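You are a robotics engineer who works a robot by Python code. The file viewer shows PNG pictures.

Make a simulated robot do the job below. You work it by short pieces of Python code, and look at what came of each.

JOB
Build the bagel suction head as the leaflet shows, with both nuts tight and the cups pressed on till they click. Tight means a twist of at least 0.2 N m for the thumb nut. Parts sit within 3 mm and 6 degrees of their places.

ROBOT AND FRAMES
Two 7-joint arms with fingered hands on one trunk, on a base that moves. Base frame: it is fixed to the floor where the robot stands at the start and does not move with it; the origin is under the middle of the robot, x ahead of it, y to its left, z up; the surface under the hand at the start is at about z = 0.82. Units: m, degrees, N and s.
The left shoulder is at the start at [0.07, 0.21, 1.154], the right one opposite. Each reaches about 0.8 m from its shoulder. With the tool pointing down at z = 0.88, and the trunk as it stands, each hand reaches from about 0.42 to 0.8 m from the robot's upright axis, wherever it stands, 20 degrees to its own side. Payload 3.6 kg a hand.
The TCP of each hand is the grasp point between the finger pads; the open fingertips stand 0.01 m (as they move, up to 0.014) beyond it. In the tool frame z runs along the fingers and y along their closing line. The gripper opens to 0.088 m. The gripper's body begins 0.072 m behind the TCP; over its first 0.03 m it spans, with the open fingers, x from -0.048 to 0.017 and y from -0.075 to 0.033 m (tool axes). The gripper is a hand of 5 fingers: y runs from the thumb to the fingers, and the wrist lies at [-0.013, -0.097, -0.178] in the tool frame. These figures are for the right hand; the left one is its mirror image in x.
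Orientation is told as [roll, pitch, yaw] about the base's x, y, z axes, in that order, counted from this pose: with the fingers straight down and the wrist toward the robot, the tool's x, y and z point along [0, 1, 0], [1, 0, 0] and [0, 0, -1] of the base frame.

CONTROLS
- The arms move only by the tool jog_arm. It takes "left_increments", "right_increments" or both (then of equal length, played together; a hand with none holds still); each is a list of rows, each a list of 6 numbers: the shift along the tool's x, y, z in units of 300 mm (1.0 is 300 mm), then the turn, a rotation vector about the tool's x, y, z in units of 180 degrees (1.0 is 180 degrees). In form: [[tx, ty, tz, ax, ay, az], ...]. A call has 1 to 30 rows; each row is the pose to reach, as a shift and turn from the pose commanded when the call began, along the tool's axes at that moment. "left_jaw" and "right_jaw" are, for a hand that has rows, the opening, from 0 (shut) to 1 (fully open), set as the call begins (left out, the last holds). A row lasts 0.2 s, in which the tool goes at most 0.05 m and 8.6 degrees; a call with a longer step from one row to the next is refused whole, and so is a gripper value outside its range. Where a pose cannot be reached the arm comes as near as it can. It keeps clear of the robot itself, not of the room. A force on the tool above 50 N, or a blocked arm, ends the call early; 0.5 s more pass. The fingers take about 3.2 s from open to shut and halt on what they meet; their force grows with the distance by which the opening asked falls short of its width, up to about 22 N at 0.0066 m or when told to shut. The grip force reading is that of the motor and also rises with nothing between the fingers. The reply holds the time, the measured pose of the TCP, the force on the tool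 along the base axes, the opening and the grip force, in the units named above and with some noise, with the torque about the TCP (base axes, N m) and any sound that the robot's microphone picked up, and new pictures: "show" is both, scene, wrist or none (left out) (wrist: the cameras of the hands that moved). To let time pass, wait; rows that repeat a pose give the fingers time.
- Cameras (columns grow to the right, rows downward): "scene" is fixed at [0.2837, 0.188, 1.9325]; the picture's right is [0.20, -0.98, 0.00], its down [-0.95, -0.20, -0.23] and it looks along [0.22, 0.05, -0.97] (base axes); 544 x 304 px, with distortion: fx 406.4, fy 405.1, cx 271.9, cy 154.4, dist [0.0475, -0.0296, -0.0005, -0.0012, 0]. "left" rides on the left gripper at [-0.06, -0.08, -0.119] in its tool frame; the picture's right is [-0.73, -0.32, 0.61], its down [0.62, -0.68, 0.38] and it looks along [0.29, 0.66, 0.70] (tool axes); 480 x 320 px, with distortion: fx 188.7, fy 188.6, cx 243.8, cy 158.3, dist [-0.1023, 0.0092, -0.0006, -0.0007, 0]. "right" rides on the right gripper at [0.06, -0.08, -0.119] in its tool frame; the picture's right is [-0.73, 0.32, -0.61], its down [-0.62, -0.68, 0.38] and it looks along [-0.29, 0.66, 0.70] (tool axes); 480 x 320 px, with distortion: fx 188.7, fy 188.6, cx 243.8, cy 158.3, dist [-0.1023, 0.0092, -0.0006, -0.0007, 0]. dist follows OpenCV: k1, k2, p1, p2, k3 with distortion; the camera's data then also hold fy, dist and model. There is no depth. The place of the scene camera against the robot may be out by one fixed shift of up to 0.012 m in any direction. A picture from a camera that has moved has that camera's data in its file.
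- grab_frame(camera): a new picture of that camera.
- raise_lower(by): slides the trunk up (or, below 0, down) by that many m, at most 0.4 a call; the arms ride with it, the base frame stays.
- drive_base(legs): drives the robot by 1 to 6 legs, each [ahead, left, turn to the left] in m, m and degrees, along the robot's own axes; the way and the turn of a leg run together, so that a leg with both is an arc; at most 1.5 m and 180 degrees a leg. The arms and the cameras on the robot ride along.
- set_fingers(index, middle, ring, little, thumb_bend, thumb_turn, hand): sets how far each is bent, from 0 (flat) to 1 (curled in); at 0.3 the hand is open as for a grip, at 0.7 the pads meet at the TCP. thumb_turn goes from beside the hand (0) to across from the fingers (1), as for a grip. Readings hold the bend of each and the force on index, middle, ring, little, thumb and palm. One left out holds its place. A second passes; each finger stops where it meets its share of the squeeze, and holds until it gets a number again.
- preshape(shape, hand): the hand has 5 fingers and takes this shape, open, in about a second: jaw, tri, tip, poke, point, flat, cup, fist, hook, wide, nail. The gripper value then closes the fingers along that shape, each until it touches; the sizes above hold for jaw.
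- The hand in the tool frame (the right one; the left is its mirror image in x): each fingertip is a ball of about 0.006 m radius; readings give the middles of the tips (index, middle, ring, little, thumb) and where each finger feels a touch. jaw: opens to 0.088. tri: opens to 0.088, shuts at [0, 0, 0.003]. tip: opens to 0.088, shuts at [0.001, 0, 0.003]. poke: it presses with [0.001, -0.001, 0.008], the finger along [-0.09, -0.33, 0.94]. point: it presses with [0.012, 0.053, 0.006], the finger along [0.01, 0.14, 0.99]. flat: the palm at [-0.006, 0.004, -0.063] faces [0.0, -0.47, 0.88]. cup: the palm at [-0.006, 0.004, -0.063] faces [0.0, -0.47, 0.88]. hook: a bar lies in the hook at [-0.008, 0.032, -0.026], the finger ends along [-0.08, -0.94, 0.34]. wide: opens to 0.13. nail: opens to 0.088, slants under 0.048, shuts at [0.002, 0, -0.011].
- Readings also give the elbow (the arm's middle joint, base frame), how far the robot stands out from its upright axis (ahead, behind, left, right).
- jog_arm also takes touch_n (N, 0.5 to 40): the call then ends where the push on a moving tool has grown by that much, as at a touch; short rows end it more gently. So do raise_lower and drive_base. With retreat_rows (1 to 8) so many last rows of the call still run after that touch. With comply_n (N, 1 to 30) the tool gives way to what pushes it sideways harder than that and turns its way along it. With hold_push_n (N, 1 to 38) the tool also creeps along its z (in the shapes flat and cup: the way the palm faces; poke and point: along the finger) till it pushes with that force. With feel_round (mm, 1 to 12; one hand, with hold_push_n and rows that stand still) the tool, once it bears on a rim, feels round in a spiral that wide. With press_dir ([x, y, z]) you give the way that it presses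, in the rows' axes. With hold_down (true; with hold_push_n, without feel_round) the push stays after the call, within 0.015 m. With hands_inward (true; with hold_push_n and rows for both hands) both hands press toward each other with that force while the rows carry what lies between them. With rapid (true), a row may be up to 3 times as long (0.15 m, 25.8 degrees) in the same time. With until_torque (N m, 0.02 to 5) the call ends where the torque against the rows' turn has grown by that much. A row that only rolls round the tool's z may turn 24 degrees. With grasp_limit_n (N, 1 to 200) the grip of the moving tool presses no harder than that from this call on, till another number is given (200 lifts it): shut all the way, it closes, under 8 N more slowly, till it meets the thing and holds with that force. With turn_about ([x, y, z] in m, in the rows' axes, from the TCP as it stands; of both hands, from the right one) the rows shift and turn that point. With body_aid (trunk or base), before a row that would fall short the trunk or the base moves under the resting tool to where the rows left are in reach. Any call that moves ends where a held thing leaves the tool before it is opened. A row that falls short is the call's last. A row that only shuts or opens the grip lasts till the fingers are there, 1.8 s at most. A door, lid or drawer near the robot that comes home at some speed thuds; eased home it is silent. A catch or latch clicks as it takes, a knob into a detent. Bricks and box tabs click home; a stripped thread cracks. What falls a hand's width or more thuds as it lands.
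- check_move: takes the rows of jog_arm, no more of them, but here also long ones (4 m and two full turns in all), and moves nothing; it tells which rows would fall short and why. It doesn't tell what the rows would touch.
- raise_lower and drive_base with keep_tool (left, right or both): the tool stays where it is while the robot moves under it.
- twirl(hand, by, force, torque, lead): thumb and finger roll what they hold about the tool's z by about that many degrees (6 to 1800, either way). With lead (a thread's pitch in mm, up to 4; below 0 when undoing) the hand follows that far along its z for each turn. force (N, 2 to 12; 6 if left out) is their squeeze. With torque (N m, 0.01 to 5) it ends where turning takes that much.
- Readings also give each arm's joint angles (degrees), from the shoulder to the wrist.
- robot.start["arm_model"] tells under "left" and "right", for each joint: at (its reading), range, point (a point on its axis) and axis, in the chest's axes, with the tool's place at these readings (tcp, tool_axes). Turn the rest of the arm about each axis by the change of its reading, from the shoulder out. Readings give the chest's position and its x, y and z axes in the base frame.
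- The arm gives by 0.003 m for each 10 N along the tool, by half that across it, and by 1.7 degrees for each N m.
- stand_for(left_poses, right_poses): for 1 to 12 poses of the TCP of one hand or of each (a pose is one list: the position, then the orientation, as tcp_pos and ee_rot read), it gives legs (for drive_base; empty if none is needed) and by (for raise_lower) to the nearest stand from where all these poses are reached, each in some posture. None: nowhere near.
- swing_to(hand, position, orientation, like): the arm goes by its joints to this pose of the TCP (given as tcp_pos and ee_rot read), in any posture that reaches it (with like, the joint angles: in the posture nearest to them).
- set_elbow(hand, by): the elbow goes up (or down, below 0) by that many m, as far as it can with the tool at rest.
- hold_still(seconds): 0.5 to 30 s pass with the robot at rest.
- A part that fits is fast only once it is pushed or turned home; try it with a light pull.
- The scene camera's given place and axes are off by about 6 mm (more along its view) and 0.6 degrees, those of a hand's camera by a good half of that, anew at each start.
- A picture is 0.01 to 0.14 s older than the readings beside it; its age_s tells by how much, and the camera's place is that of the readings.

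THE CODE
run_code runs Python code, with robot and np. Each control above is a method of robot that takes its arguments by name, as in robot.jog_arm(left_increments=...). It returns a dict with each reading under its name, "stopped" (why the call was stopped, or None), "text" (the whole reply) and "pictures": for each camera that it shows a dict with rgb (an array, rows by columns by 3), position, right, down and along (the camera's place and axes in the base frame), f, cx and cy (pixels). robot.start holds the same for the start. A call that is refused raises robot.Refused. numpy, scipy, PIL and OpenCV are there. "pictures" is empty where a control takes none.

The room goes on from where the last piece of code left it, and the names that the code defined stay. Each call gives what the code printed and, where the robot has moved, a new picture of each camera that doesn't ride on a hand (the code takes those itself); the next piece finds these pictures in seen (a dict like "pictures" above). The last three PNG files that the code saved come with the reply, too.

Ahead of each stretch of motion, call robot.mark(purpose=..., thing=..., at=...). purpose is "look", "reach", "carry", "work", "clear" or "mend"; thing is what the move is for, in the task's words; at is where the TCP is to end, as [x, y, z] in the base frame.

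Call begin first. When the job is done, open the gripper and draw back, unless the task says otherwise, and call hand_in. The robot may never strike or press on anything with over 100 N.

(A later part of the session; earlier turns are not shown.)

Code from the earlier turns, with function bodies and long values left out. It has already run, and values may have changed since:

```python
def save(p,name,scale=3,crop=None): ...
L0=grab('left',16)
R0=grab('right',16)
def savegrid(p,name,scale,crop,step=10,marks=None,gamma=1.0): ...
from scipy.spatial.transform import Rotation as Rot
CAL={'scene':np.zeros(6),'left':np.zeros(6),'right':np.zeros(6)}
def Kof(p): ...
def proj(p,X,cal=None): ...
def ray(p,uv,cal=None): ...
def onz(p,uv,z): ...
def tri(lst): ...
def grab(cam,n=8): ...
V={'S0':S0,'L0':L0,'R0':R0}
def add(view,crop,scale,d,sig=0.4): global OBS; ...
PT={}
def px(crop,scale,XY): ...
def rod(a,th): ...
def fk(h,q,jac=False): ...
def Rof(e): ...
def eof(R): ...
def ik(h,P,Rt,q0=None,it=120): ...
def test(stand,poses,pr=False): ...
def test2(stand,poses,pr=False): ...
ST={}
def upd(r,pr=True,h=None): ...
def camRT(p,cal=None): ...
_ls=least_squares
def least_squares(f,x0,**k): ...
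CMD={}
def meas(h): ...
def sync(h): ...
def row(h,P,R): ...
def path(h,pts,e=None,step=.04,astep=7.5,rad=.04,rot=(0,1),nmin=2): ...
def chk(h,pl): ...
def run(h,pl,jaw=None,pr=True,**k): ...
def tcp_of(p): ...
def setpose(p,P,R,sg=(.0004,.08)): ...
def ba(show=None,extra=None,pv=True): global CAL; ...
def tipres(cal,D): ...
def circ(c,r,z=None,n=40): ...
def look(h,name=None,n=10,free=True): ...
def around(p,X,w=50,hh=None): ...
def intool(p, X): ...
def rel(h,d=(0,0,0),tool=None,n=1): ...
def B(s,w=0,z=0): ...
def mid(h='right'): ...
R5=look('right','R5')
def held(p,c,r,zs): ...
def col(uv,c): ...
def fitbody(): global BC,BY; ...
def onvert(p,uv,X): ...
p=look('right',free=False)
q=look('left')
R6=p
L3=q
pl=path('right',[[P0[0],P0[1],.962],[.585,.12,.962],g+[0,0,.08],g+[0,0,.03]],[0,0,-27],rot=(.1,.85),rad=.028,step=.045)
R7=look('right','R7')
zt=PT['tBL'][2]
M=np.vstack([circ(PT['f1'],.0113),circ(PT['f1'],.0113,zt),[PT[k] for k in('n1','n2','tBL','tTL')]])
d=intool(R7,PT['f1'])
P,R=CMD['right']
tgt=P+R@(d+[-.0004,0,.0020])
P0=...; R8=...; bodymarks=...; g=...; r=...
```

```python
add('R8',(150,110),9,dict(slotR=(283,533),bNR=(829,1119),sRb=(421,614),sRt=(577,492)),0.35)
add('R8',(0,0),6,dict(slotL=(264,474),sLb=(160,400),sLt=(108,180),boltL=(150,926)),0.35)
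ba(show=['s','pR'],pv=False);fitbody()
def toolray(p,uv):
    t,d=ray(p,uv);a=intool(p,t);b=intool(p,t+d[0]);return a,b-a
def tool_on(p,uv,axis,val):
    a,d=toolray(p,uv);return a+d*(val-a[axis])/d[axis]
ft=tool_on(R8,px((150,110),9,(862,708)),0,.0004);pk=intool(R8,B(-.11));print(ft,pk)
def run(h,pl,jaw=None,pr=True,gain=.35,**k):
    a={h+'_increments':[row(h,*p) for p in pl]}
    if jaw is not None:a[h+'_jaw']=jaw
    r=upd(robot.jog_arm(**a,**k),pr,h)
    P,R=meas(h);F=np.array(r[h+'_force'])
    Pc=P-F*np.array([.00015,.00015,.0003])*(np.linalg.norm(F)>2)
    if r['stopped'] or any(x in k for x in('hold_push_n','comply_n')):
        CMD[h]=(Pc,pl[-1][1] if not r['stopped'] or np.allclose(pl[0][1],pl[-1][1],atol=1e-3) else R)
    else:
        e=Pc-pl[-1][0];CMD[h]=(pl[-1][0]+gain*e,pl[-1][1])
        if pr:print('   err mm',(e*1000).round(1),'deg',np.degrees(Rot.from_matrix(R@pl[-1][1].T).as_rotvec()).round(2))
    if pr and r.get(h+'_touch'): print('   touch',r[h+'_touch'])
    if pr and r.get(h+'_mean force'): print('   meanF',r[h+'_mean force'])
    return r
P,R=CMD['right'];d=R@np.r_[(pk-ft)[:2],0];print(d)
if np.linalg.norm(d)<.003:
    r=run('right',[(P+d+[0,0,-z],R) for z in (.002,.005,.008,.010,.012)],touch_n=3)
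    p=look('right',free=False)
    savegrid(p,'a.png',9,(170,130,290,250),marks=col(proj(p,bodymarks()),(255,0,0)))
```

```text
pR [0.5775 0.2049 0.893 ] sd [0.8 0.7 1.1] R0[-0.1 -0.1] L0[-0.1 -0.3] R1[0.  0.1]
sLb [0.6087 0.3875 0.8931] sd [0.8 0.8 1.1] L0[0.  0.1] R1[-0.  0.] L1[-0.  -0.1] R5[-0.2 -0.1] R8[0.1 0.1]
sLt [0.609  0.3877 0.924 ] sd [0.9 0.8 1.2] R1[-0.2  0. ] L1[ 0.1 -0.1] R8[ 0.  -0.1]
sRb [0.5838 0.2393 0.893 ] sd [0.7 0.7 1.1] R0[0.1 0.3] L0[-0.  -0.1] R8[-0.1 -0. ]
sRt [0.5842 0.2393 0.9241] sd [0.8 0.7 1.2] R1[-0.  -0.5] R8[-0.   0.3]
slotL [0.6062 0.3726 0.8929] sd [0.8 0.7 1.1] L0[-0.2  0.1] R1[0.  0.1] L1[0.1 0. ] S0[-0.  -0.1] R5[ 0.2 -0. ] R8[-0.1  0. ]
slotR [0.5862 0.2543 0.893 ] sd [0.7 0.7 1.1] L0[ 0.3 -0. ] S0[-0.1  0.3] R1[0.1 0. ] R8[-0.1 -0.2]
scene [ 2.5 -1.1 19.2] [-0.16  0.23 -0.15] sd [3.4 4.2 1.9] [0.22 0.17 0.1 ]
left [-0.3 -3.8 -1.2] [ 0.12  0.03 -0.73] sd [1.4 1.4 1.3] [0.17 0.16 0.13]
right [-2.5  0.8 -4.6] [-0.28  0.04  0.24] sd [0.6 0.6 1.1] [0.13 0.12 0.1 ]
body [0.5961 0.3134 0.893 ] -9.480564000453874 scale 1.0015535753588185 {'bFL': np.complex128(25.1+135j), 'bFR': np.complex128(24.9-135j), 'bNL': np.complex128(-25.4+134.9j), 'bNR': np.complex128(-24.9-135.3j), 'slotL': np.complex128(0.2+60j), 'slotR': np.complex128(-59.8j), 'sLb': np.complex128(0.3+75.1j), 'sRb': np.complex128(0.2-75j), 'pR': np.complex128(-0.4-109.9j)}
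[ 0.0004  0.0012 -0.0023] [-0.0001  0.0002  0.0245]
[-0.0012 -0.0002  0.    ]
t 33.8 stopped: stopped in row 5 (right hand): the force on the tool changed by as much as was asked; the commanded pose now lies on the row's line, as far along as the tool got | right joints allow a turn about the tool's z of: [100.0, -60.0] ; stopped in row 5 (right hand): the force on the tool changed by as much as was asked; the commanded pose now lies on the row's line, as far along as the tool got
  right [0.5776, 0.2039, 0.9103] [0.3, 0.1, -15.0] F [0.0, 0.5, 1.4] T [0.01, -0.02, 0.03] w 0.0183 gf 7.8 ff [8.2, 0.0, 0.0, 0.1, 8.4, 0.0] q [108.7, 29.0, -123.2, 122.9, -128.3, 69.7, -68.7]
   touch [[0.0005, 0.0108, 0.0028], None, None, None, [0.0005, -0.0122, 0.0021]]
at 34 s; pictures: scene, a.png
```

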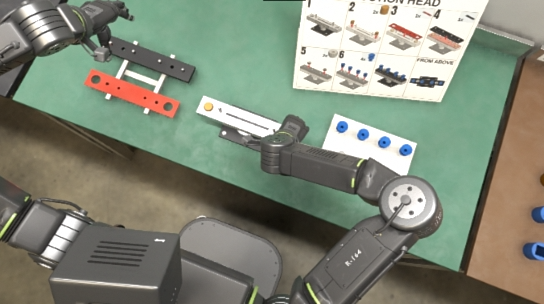

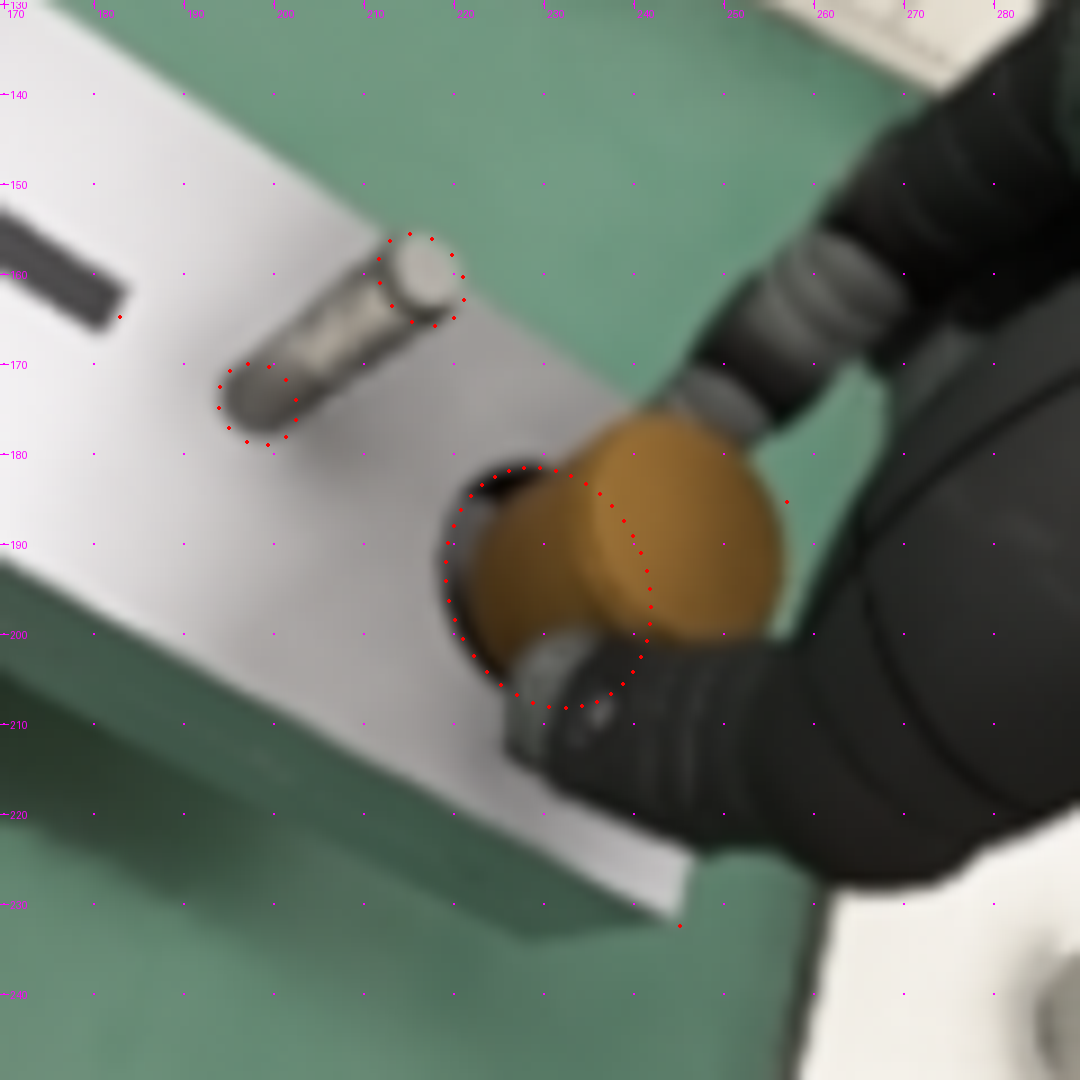

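```python
R9=p;V['R9']=R9;R9['sg']=(.001,.12)
add('R9',(170,130),9,dict(slotR=(116,313),bNR=(678,925),sRb=(258,397),sRt=(426,272)),0.35)
ba(show=['sR'],pv=False);fitbody()
print('pocket in tool',intool(R9,B(-.11)),CAL['R9'])
def fromtool(p,X):
    v=CAL.get(p.get('name'),np.zeros(6));Rv=Rot.from_rotvec(v[3:]).as_matrix();o=p['position']+p['_R'][:,2]*.15
    P=o+Rv@(p['P']-o)+v[:3];R=Rv@p['Rt'];return P+np.array(X)@R.T
def edgefit(p,curves,x0,free,sig=None,w=2.5,it=5,pr=True):
    """curves(x)-> list of 3D polylines; fit x[free] to the strongest colour edge along the normals"""
    from scipy.ndimage import map_coordinates
    img=np.sqrt(p['rgbf']);x=np.array(x0,float)
    for k in range(it):
        U=[proj(p,c) for c in curves(x)];T=np.vstack([np.gradient(u,axis=0) for u in U]);U=np.vstack(U)
        Nn=np.c_[T[:,1],-T[:,0]];Nn/=np.linalg.norm(Nn,axis=1)[:,None]
        s=np.arange(-w-1,w+1.01,.25);Q=U[:,None]+Nn[:,None]*s[None,:,None]
        I=np.stack([map_coordinates(img[...,c],[Q[...,1],Q[...,0]],order=3,mode='nearest') for c in range(3)],-1)
        G=np.linalg.norm(I[:,4:]-I[:,:-4],axis=2);ss=s[2:-2];Gw=G*np.exp(-.5*(ss/w)**2)
        j=Gw.argmax(1);W=np.maximum(G-.6*G[np.arange(len(j)),j][:,None],0)*(abs(ss[None]-ss[j][:,None])<1.3)
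        E=U+Nn*((W*ss).sum(1)/W.sum(1))[:,None];wt=np.clip(G.max(1)/np.median(G.max(1)),0,1)
        def f(y):
            z=x.copy();z[free]=y
            r=((np.vstack([proj(p,c) for c in curves(z)])-E)*Nn).sum(1)*wt/.6
            return r if sig is None else np.r_[r,(y-np.array(x0)[free])/np.array(sig)]
        r0=f(x[free])[:len(wt)]
        if k>0: wt=wt/np.sqrt(1+(r0/1.)**2)
        x[free]=_ls(f,x[free],x_scale=1e-3).x
    if pr: print('fit',x,'rms px',np.sqrt(np.mean((f(x[free])[:len(wt)]*.6)**2)).round(2))
    return x,E
def arc(c,r,a0,a1,n=20,Rx=None,z=0):
    a=np.radians(np.linspace(a0,a1,n));X=np.c_[r*np.cos(a),r*np.sin(a),np.full(n,z)]
    return np.array(c)+(X if Rx is None else X@Rx.T)
def filt(p):
    def cv(x):
        Rx=Rot.from_rotvec([x[3],x[4],0]).as_matrix();r=x[5]
        cs=[arc(x[:3],r,75,200,Rx=Rx,z=.0012),arc(x[:3],r,-75,35,Rx=Rx,z=.0208)]
        cs.append(np.array([arc(x[:3],r,38,38,1,Rx,z)[0] for z in np.linspace(.003,.019,10)]))
        return [fromtool(p,c) for c in cs]
    return cv
for nm,pp in (('a',R5),('b',R8),('c',R9)):
    x,E=edgefit(pp,filt(pp),[0,.001,-.0029,0,0,.0112],[0,1,3,4,5],w=2)
    bot=x[:3]+Rot.from_rotvec([x[3],x[4],0]).apply([0,0,.022]);print('bottom',bot,'pocket',intool(pp,B(.11 if pp is R5 else -.11)))
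    savegrid(pp,nm+'.png',16,(205,165,265,220),marks=col(proj(pp,np.vstack(filt(pp)(x))),(0,255,255))+col(E,(255,255,0))+col(proj(pp,bodymarks()),(255,0,0)),gamma=.6)
```

```text
sRb [0.584  0.2393 0.893 ] sd [0.7 0.7 1.1] R0[0.2 0.2] L0[-0.1 -0.2] R8[-0.1 -0.2] R9[-0.   0.2]
sRt [0.5842 0.2392 0.924 ] sd [0.7 0.7 1.2] R1[ 0.  -0.4] R8[0.1 0.4] R9[-0.1 -0.1]
scene [ 2.4 -1.1 19.2] [-0.16  0.24 -0.14] sd [3.4 4.2 1.9] [0.22 0.17 0.1 ]
left [-0.3 -3.8 -1.2] [ 0.12  0.03 -0.73] sd [1.4 1.4 1.3] [0.17 0.16 0.13]
right [-2.6  0.8 -4.6] [-0.29  0.04  0.23] sd [0.6 0.6 1.1] [0.12 0.12 0.09]
body [0.5961 0.3134 0.8929] -9.481988059754006 scale 1.0015424305183478 {'bFL': np.complex128(25.1+135j), 'bFR': np.complex128(24.9-135j), 'bNL': np.complex128(-25.4+134.9j), 'bNR': np.complex128(-24.9-135.2j), 'slotL': np.complex128(0.2+60j), 'slotR': np.complex128(-59.8j), 'sLb': np.complex128(0.3+75.1j), 'sRb': np.complex128(0.3-75j), 'pR': np.complex128(-0.4-109.9j)}
pocket in tool [0.0016 0.0002 0.0175] [-0.0002 -0.0002  0.0001 -0.0005  0.0003  0.0004]
fit [ 0.0004  0.0012 -0.0029  0.0765  0.0205  0.012 ] rms px 0.22
bottom [ 0.0008 -0.0005  0.019 ] pocket [-0.0003 -0.0003  0.0268]
fit [-0.0012  0.0016 -0.0029  0.0561  0.0272  0.0119] rms px 0.26
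bottom [-0.0006  0.0004  0.0191] pocket [-0.0001  0.0002  0.0246]
fit [-0.0009 -0.0001 -0.0029 -0.0103  0.0693  0.013 ] rms px 0.36
bottom [0.0006 0.0001 0.019 ] pocket [0.0016 0.0002 0.0175]
at 34 s; pictures: a.png, b.png, c.png
```

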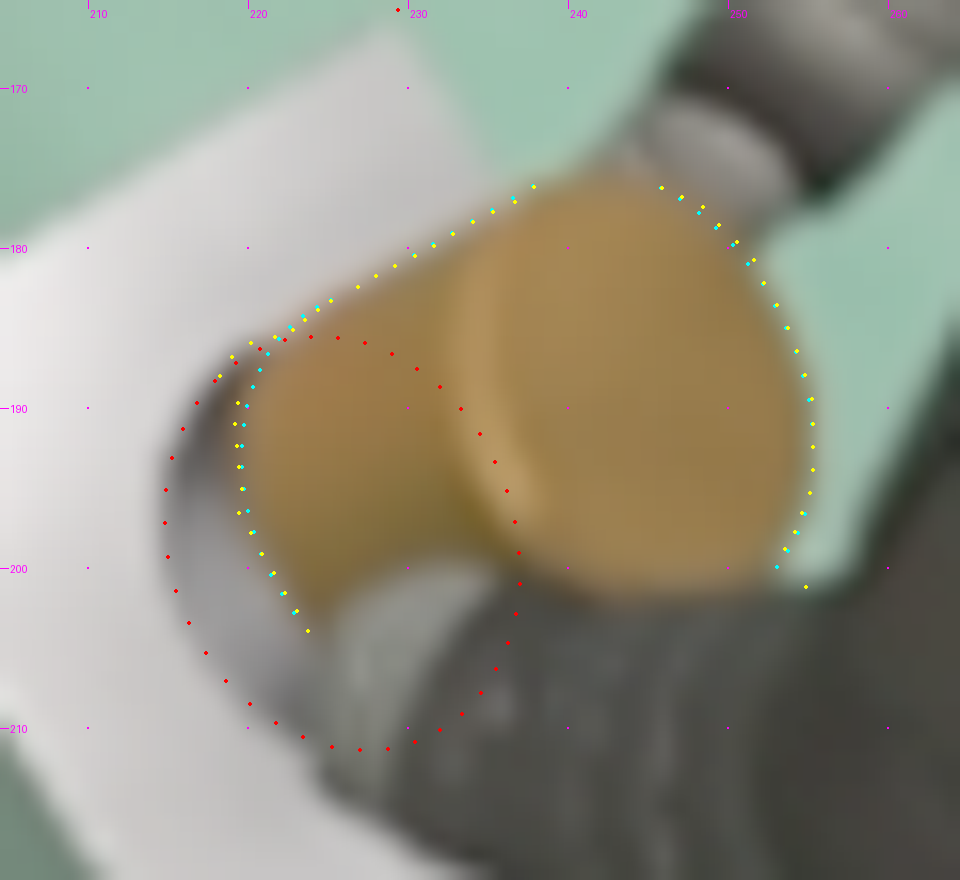

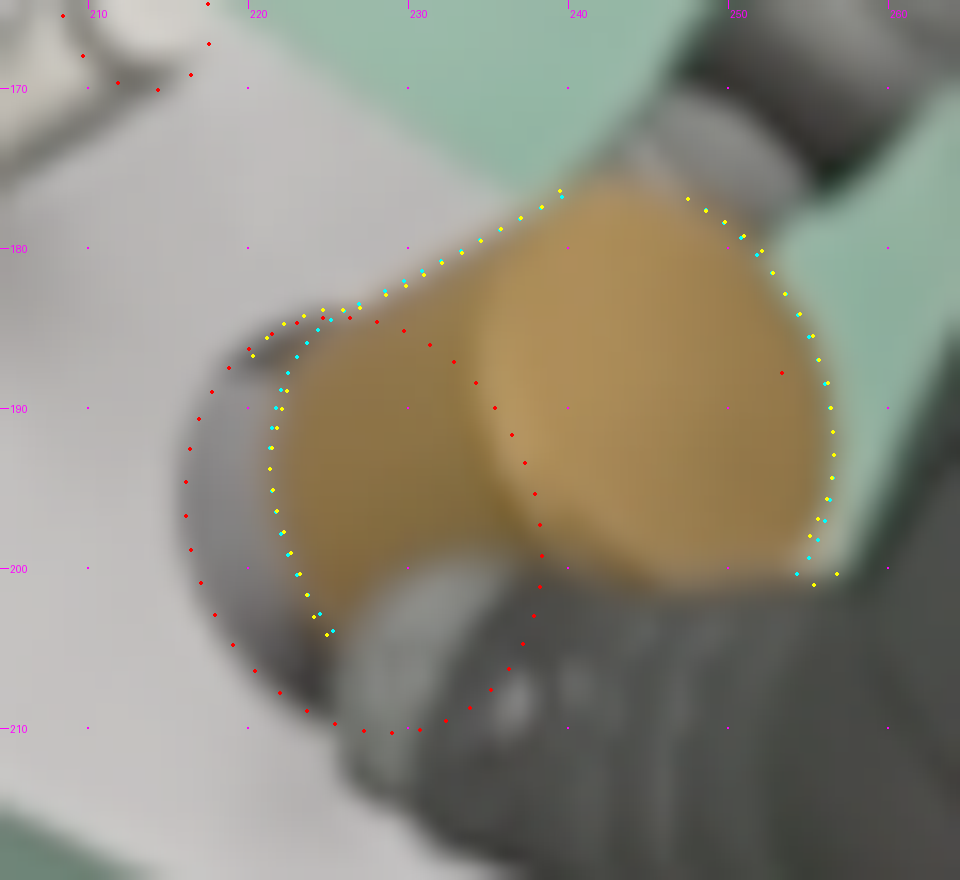

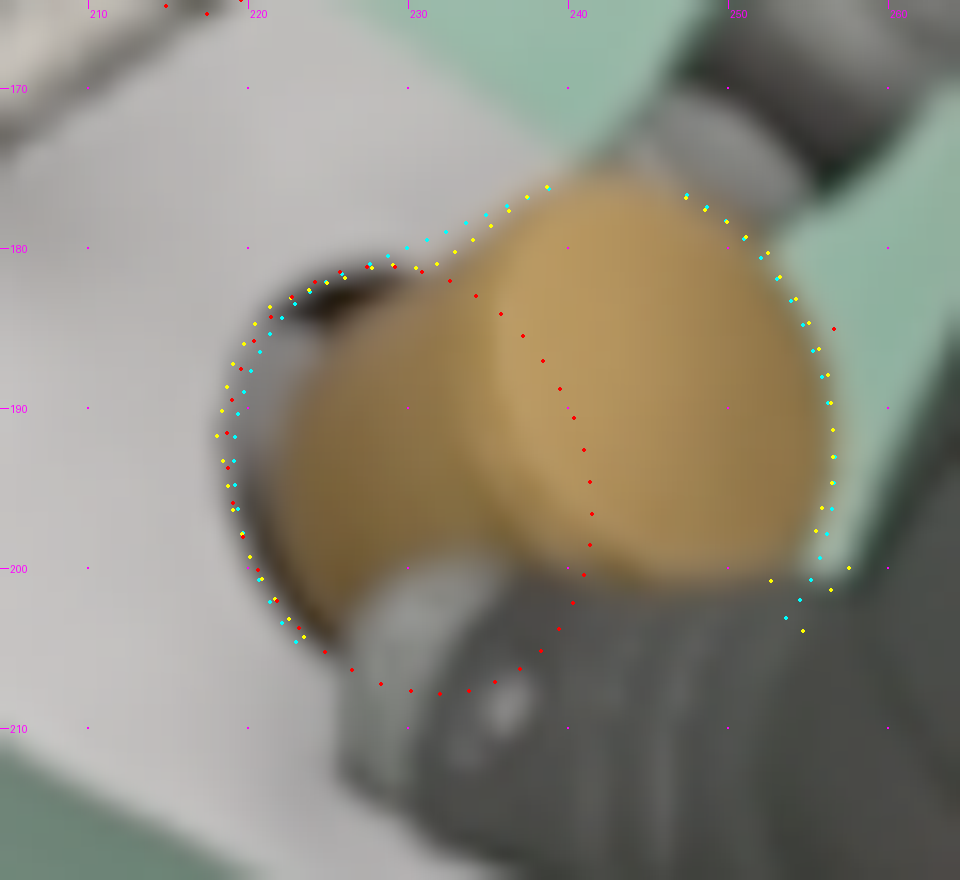

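```python
P,R=CMD['right'];d=R@np.array([.0026,.0004,0])
r=run('right',[(P+d*.5+[0,0,.0008],R),(P+d+[0,0,.0005],R),(P+d+[0,0,-.001],R),(P+d+[0,0,-.0025],R),(P+d+[0,0,-.004],R)],touch_n=3)
p=look('right',free=False)
savegrid(p,'a.png',9,(170,130,290,250),marks=col(proj(p,bodymarks()),(255,0,0)),gamma=.7)
```

```text
t 35.3 stopped: None | right joints allow a turn about the tool's z of: [100.0, -60.0]
  right [0.5777, 0.2061, 0.9055] [0.3, 0.1, -15.0] F [-0.3, 0.4, 0.7] T [0.01, -0.03, -0.03] w 0.0182 gf 8.0 ff [9.6, 0.0, 0.0, 0.1, 8.3, 0.0] q [108.0, 28.5, -123.3, 122.5, -128.9, 69.8, -68.1]
   err mm [-1.  -0.2 -0.8] deg [ 0.32  0.02 -0.  ]
   touch [[-0.0001, 0.0121, 0.0041], None, None, None, [-0.0001, -0.0121, 0.0012]]
at 35 s; pictures: scene, a.png
```

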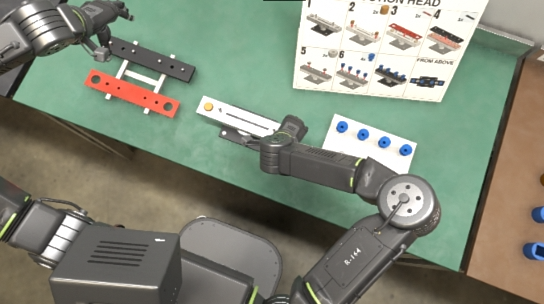

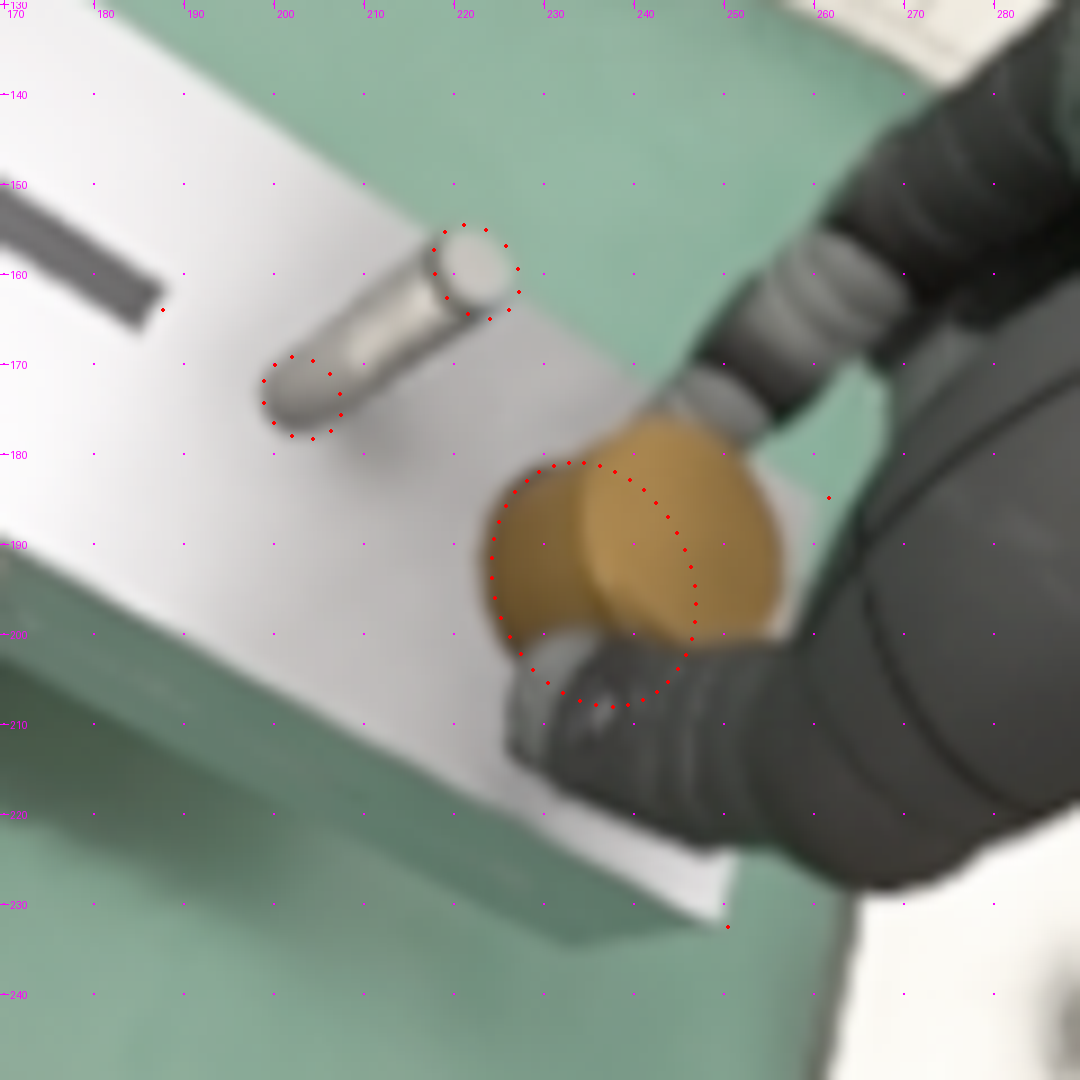

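```python
robot.mark(purpose='clear',thing='filter',at=list(CMD['right'][0]+[0,0,.002]))
r=run('right',rel('right',[0,0,.001])*3,jaw=.042/.088)
p=look('right',free=False)
M=np.vstack([circ(B(-.11,0,z),.0118) for z in (0,.008)])
savegrid(p,'a.png',9,(170,130,290,250),marks=col(proj(p,M),(255,0,0)),gamma=.7)
GC=(PT['gH2']+PT['gH5'])/2;KC=(PT['kH1']+PT['kH2'])/2
def yawof(a,b): d=PT[a]-PT[b];return np.degrees(np.arctan2(-d[0],d[1]))
print(GC,yawof('gH1','gH6'),KC,yawof('kH1','kH2'))
for z in(.824,.827):
    X=onz(R5,px((30,0),8,[(628,255),(712,253),(851,666),(941,657)]),z);print((X-GC)@np.array([np.cos(np.radians(-9.5)),np.sin(np.radians(-9.5)),0]))
Rl=Rof([0,0,-9.5])
chk('left',[(GC+[0,0,.06],Rl),(GC,Rl),(GC+[0,0,.11],Rl),(B(.17,0,.05),Rl),(B(0,0,.05),Rl),(B(0,0,0),Rl)])
test2((0.1236,0.36,-9.6,0),[('left','g',GC+[0,0,.06],-9.5),('left','m',B(0,0,.05),-9.5)],True)
```

```text
t 36.5 stopped: None | right joints allow a turn about the tool's z of: [100.0, -60.0]
  right [0.5779, 0.2066, 0.906] [0.3, 0.1, -15.0] F [0.6, 0.4, 0.0] T [-0.04, 0.04, 0.03] w 0.0391 gf 0.1 ff [0.1, 0.0, 0.0, 0.0, 0.1, 0.1] q [108.1, 28.4, -123.2, 122.4, -128.8, 69.8, -68.2]
   err mm [-0.4  0.4 -1. ] deg [ 0.32  0.02 -0.  ]
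   meanF [-0.14, 0.13, 0.04]
[0.628  0.6536 0.8351] -9.554948571827005 [0.7359 0.635  0.8455] -9.316013035568341
[0.046  0.0617 0.0452 0.0614]
[0.0443 0.0597 0.0435 0.0595]
6 rows: left hand would fall short: row 5, 6 (row 5: joint 1, 2 at its end (1 is at the shoulder); short by 0.05 m and 0.0 degrees; another posture of the arm reaches the last pose; with body_aid the robot looks for a place from which the rows are in reach)
left fingertips at the last pose, as now bent (base frame): [[0.641, 0.301, 0.892], [0.645, 0.314, 0.891], [0.647, 0.328, 0.894], [0.647, 0.341, 0.91], [0.544, 0.322, 0.893]]
left g [-24. 100.   1. 121.  54. -39.  55.] 0.0 23 [0.12 0.51 0.04]
left g [  85.   89. -101.  121. -125.   47. -134.] 0.0 23 [ 0.1   0.52 -0.01]
left g [  84.   89. -100.  121.   55.  -47.   46.] 0.0 23 [ 0.1   0.52 -0.01]
left m [-66. 147.  62. 121.  58. -70. 106.] 0.0828 0 [0.32 0.35 0.1 ]
left m [ 118.   19. -126.  119. -119.   62.  -69.] 0.0 19 [0.34 0.29 0.13]
left m [ 118.   19. -126.  119.   61.  -62.  110.] 0.0 19 [0.34 0.29 0.12]
at 37 s; pictures: scene, a.png
```

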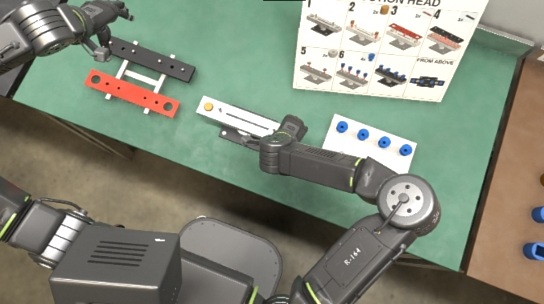

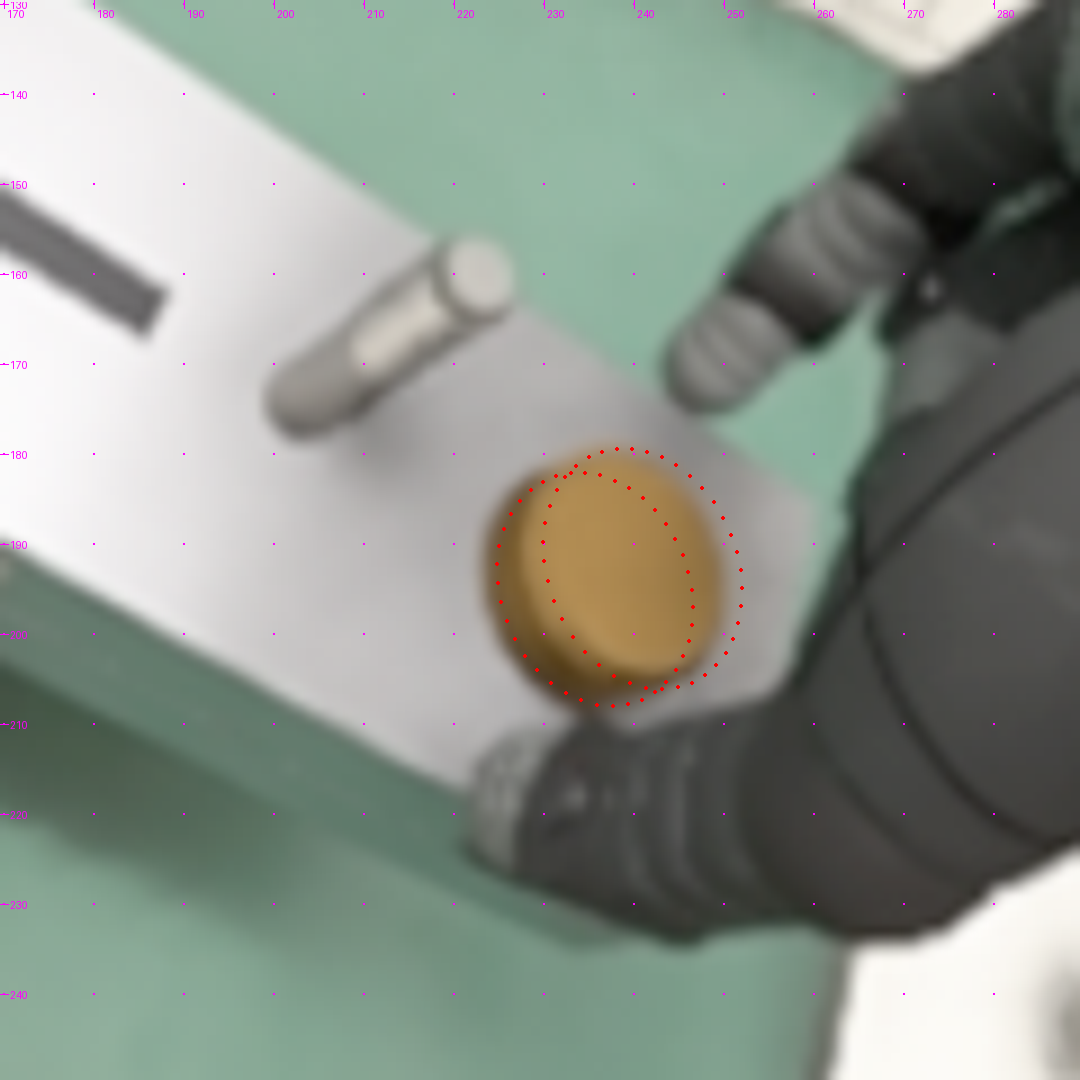

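```python
def chest():
    return np.array(ST['chest position']),np.array(ST['chest axes']).T
c,Rc=chest()
q0=np.array(ST['left_joint angles']);q1=ik('left',Rc.T@(GC+[0,0,.07]-c),Rc.T@Rl,[84,89,-100,121,55,-47,46])[0];print(q1)
for t in np.linspace(0,1,9):
    P,R=fk('left',q0+(q1-q0)*t);print(c+Rc@P,eof(Rc@R).round(0))
def fake(h,P,e):
    p={k:v for k,v in (R0 if h=='right' else L0).items() if k!='name'};setpose(p,P,Rof(e));return p
for P,y in (([.568,.049,.96],5),([.568,.049,.96],25),([.568,.049,1.0],25),([.568,.07,.97],25),([.56,.09,.96],25),([.56,.09,.96],35)):
    print(P,y,proj(fake('right',P,[0,0,y]),[B(-.075,0,.04),B(-.075,0,0),B(.075,0,.04),B(-.135,0,.04),B(.135,0,0)]).round(0).tolist())
```

```text
[ 74.2615  89.7223 -88.0654 121.6175  57.0048 -48.8967  44.6519]
[0.6407 0.5821 1.1445] [  0.   0. -10.]
[0.6434 0.638  1.1268] [ 1. -1. -4.]
[0.6406 0.6814 1.1009] [ 0. -2.  1.]
[0.6358 0.7095 1.0682] [-0. -2.  3.]
[0.6316 0.7215 1.0315] [-1. -2.  4.]
[0.6293 0.7183 0.9944] [-2. -1.  3.]
[0.6286 0.703  0.9598] [-2. -0.  0.]
[0.6285 0.6798 0.9297] [-2. -0. -4.]
[0.6281 0.6536 0.9051] [ 0.  0. -9.]
[0.568, 0.049, 0.96] 5 [[78.0, 41.0], [78.0, 73.0], [-22.0, -85.0], [118.0, 93.0], [-48.0, -84.0]]
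[0.568, 0.049, 0.96] 25 [[145.0, 38.0], [137.0, 64.0], [118.0, -38.0], [162.0, 82.0], [106.0, -33.0]]
[0.568, 0.049, 1.0] 25 [[137.0, 64.0], [131.0, 85.0], [112.0, -11.0], [151.0, 105.0], [102.0, -10.0]]
[0.568, 0.07, 0.97] 25 [[151.0, 59.0], [142.0, 83.0], [122.0, -22.0], [169.0, 105.0], [109.0, -19.0]]
[0.56, 0.09, 0.96] 25 [[169.0, 67.0], [158.0, 90.0], [135.0, -19.0], [188.0, 114.0], [120.0, -17.0]]
[0.56, 0.09, 0.96] 35 [[190.0, 70.0], [178.0, 92.0], [171.0, -5.0], [202.0, 114.0], [158.0, -4.0]]
at 37 s; pictures: none, as the robot has not moved
```

```python
P0=CMD['right'][0];g=np.array([.568,.049,.955])
robot.mark(purpose='clear',thing='filter',at=list(g))
r=run('right',path('right',[[P0[0],P0[1],.952],g],[0,0,12],rot=(.2,1),rad=.03))
robot.mark(purpose='reach',thing='gasket',at=list(GC+[0,0,.001]))
r=upd(robot.preshape(shape='tri',hand='left'),h='left');print(r['left_fingertips'])
r=upd(robot.swing_to(hand='left',position=list(GC+[0,0,.07]),orientation=[0,0,-9.5],like=[76,88,-90,121.6,57,-48,45]),h='left')
CMD['left']=(GC+[0,0,.07],Rl)
chk('left',[(GC,Rl),(GC+[0,0,.11],Rl),(B(.17,0,.05),Rl),(B(0,0,.05),Rl),(B(0,0,0),Rl),(B(0,0,.06),Rl),(KC+[0,0,.1],Rl),(KC,Rl)])
L4=look('left','L4');L4['sg']=(.001,.15);R10=look('right','R10');R10['sg']=(.0008,.12)
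savegrid(L4,'a.png',3.4,(0,0,480,320),step=0,marks=proj(L4,[PT[k] for k in PT if k[0] in 'gk']+list(L4['tips'])))
savegrid(R10,'b.png',6,(50,0,310,280),marks=proj(R10,np.vstack([bodymarks(),[PT[k] for k in PT if k[0] in 'tcn']])))
```

```text
t 39.5 stopped: None | right joints allow a turn about the tool's z of: [110.0, -10.0]
  right [0.5665, 0.0491, 0.9544] [0.3, -0.3, 12.0] F [-0.9, 0.1, -0.2] T [0.01, 0.02, -0.01] w 0.0419 gf 0.0 ff [0.1, 0.1, 0.0, 0.0, 0.0, 0.1] q [113.1, 67.7, -121.0, 121.9, -112.0, 46.8, -138.0]
   err mm [-1.5  0.1 -0.6] deg [ 0.36 -0.23  0.  ]
t 40.4 stopped: None | 
  left [0.6441, 0.5807, 1.1443] [0.0, 0.1, -9.5] F [-0.2, -0.7, 0.4] T [-0.01, -0.03, 0.01] w 0.0862 gf 0.1 ff [0.0, 0.1, 0.0, 0.0, 0.0, 0.0] q [-12.2, 119.4, 28.8, 115.4, 98.2, -60.8, 42.4]
[[-0.0075, 0.0485, 0.0026], [0.0074, 0.0507, 0.0029], [0.0209, -0.0063, -0.0416], [0.0304, -0.0072, -0.0491], [-0.0001, -0.05, 0.0015]]
t 44.1 stopped: None | 
  left [0.6271, 0.6533, 0.905] [-0.2, 0.2, -9.4] F [0.7, 0.0, 0.5] T [-0.01, 0.0, 0.04] w 0.0862 gf 0.0 ff [0.0, 0.0, 0.0, 0.0, 0.1, 0.1] q [53.8, 90.1, -67.3, 122.1, 57.3, -49.2, 44.7]
8 rows: every row is in reach
left fingertips at the last pose, as now bent (base frame): [[0.783, 0.62, 0.843], [0.786, 0.634, 0.842], [0.733, 0.657, 0.891], [0.734, 0.666, 0.897], [0.687, 0.643, 0.844]]
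at 44 s; pictures: scene, a.png, b.png
```

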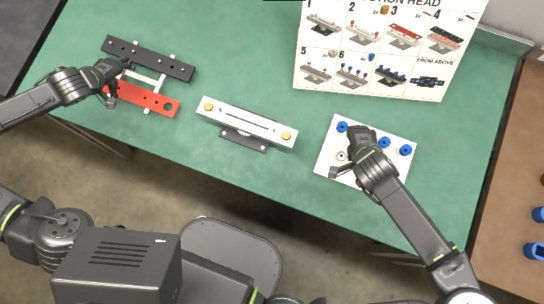

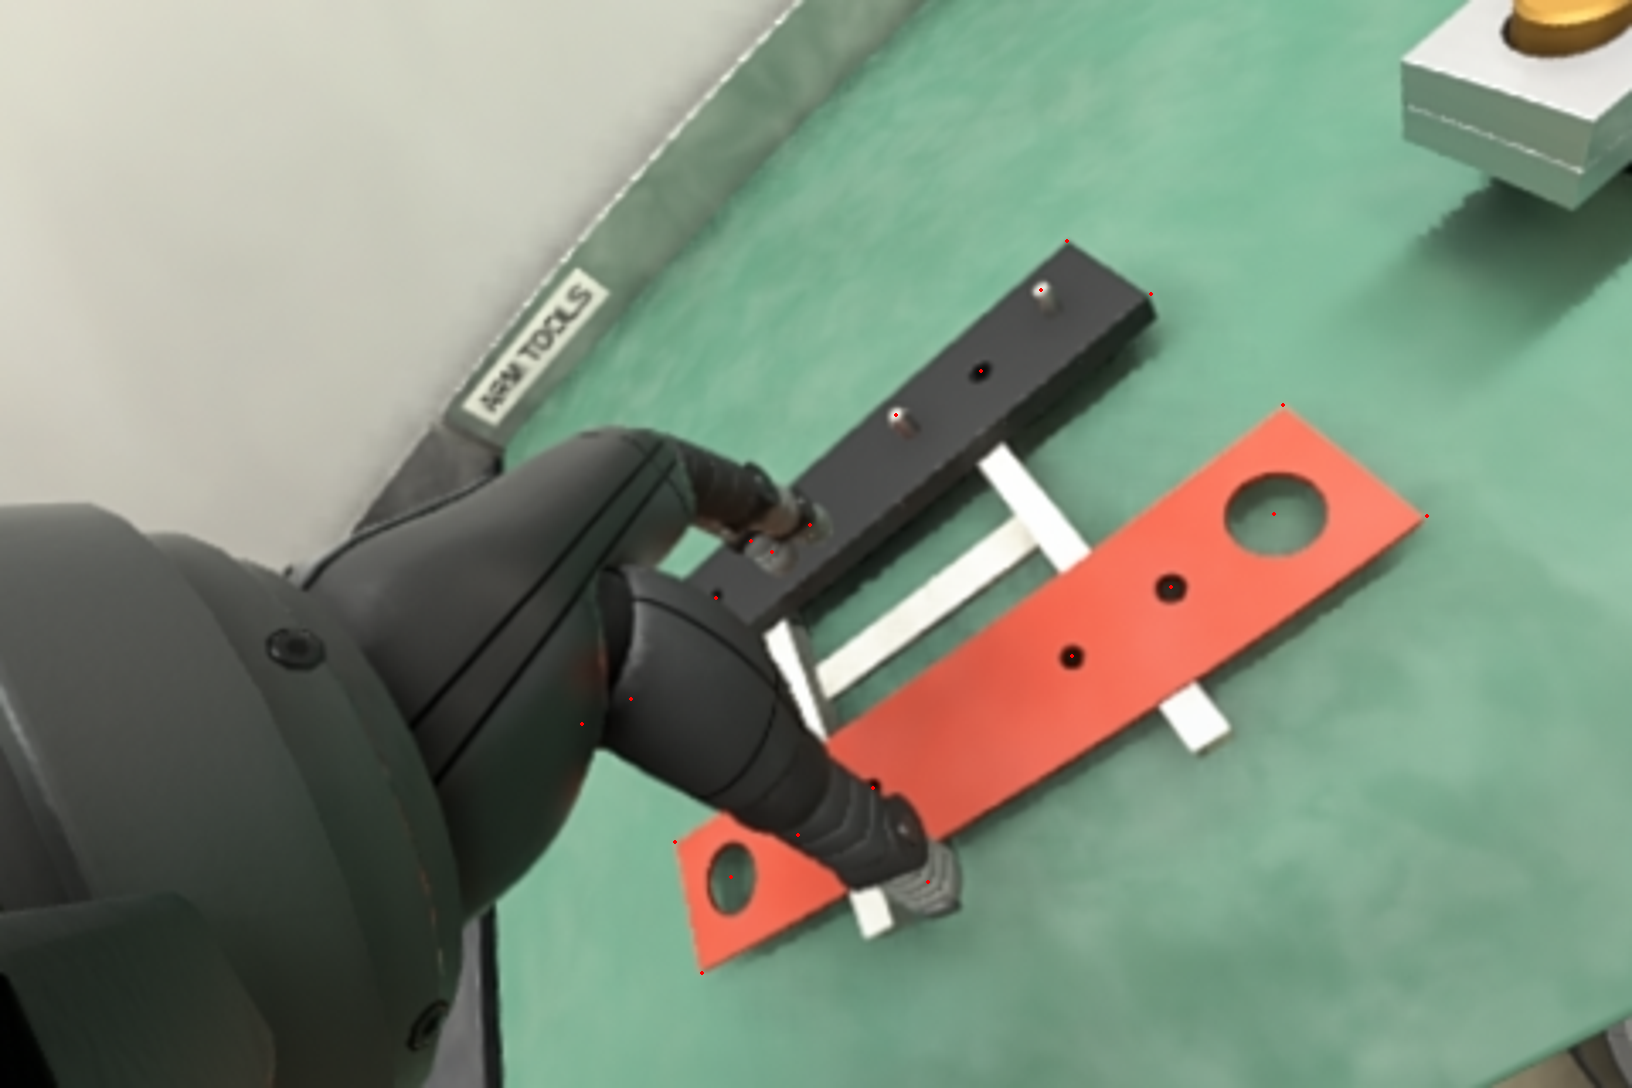

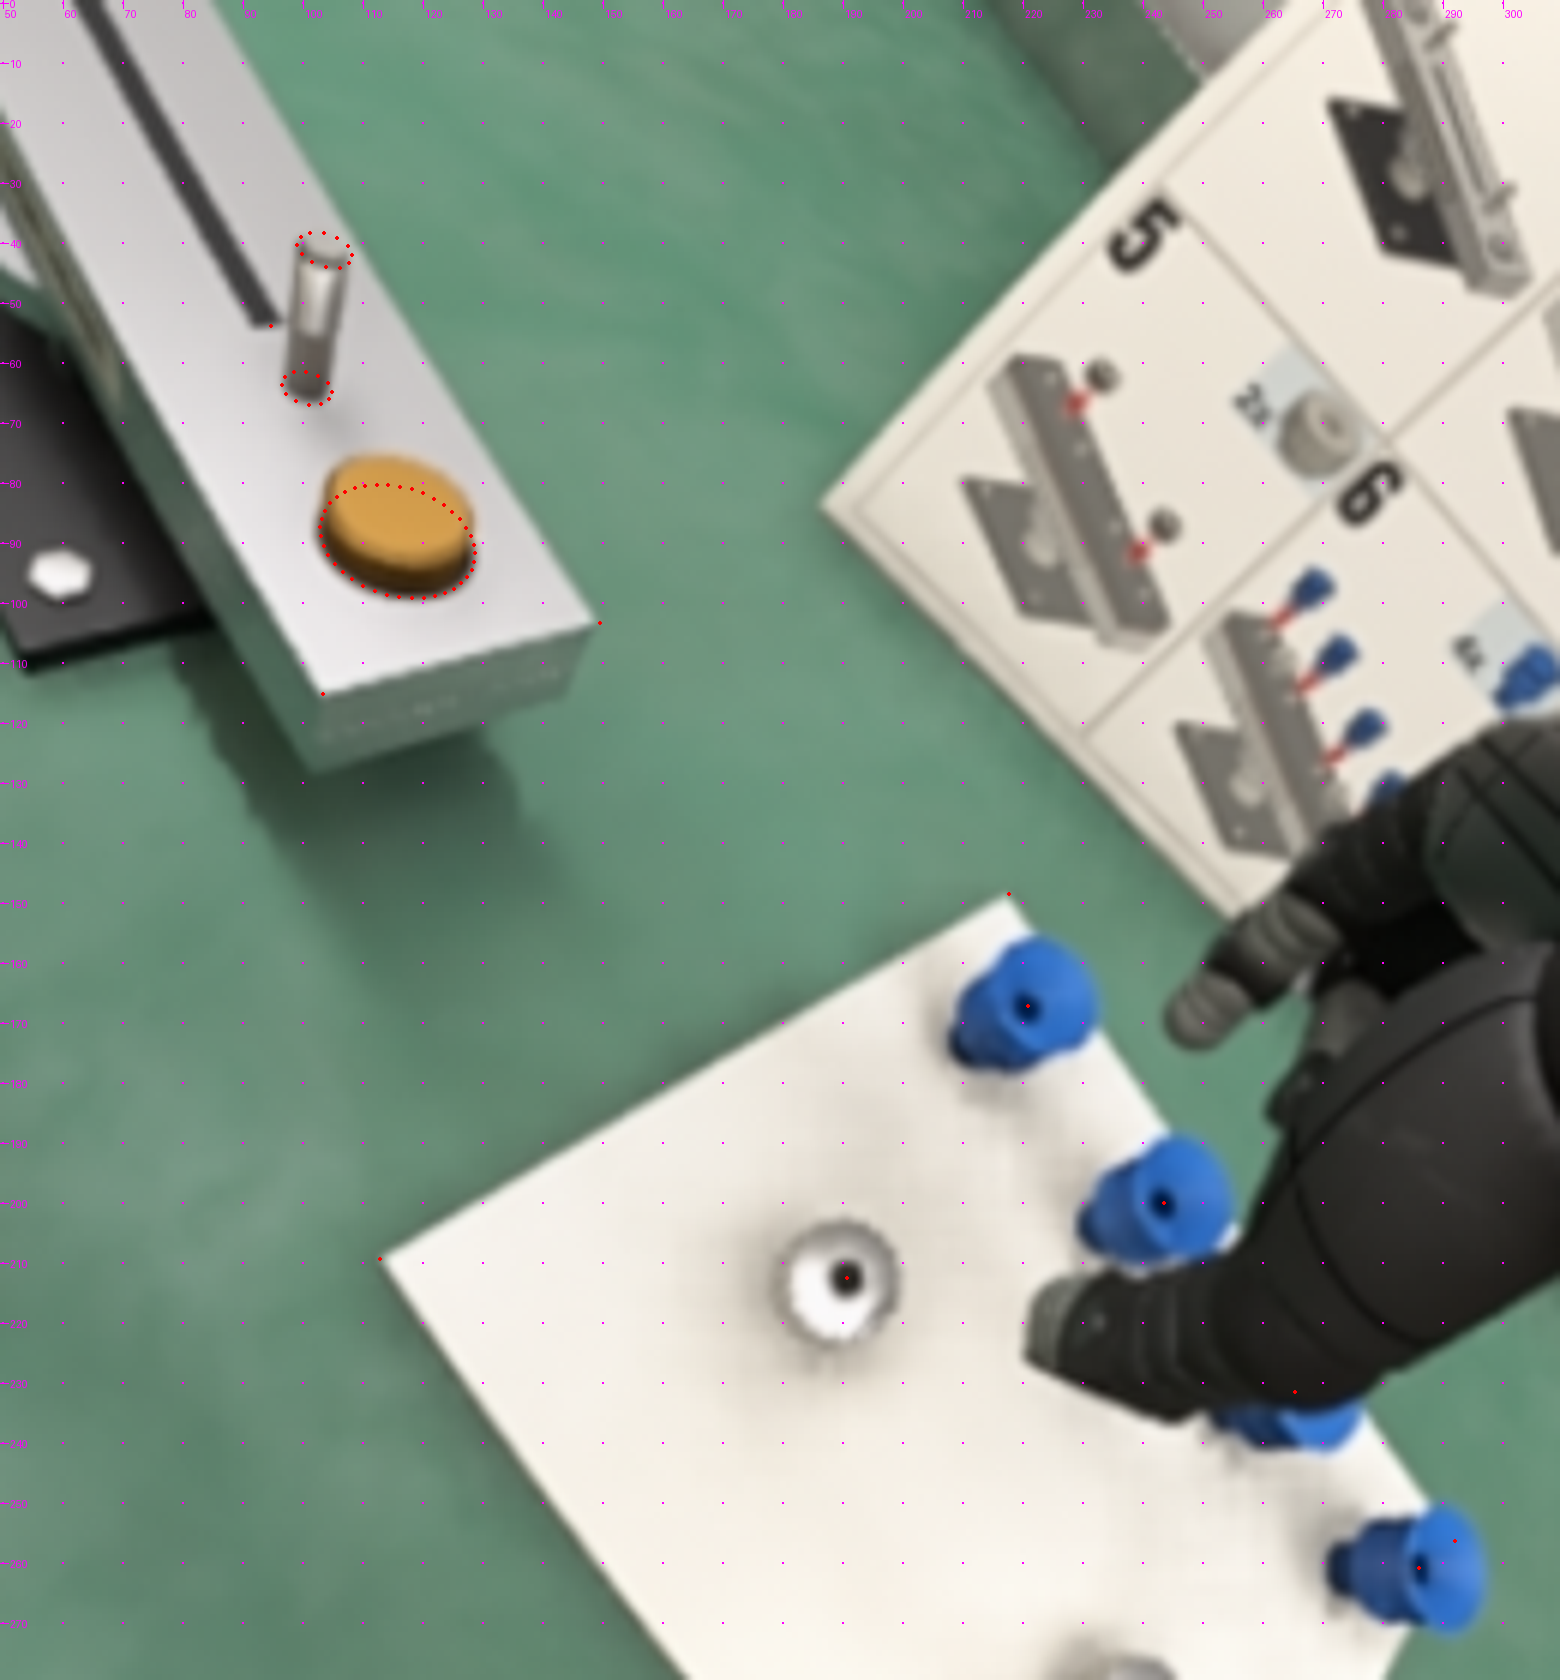

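```python
savegrid(L4,'a.png',7,(190,60,430,295),step=0)
savegrid(L4,'b.png',10,(200,130,300,280),marks=proj(L4,L4['tips']),gamma=.6)
savegrid(L4,'c.png',10,(400,0,480,70))
```

```text
at 44 s; pictures: a.png, b.png, c.png
```

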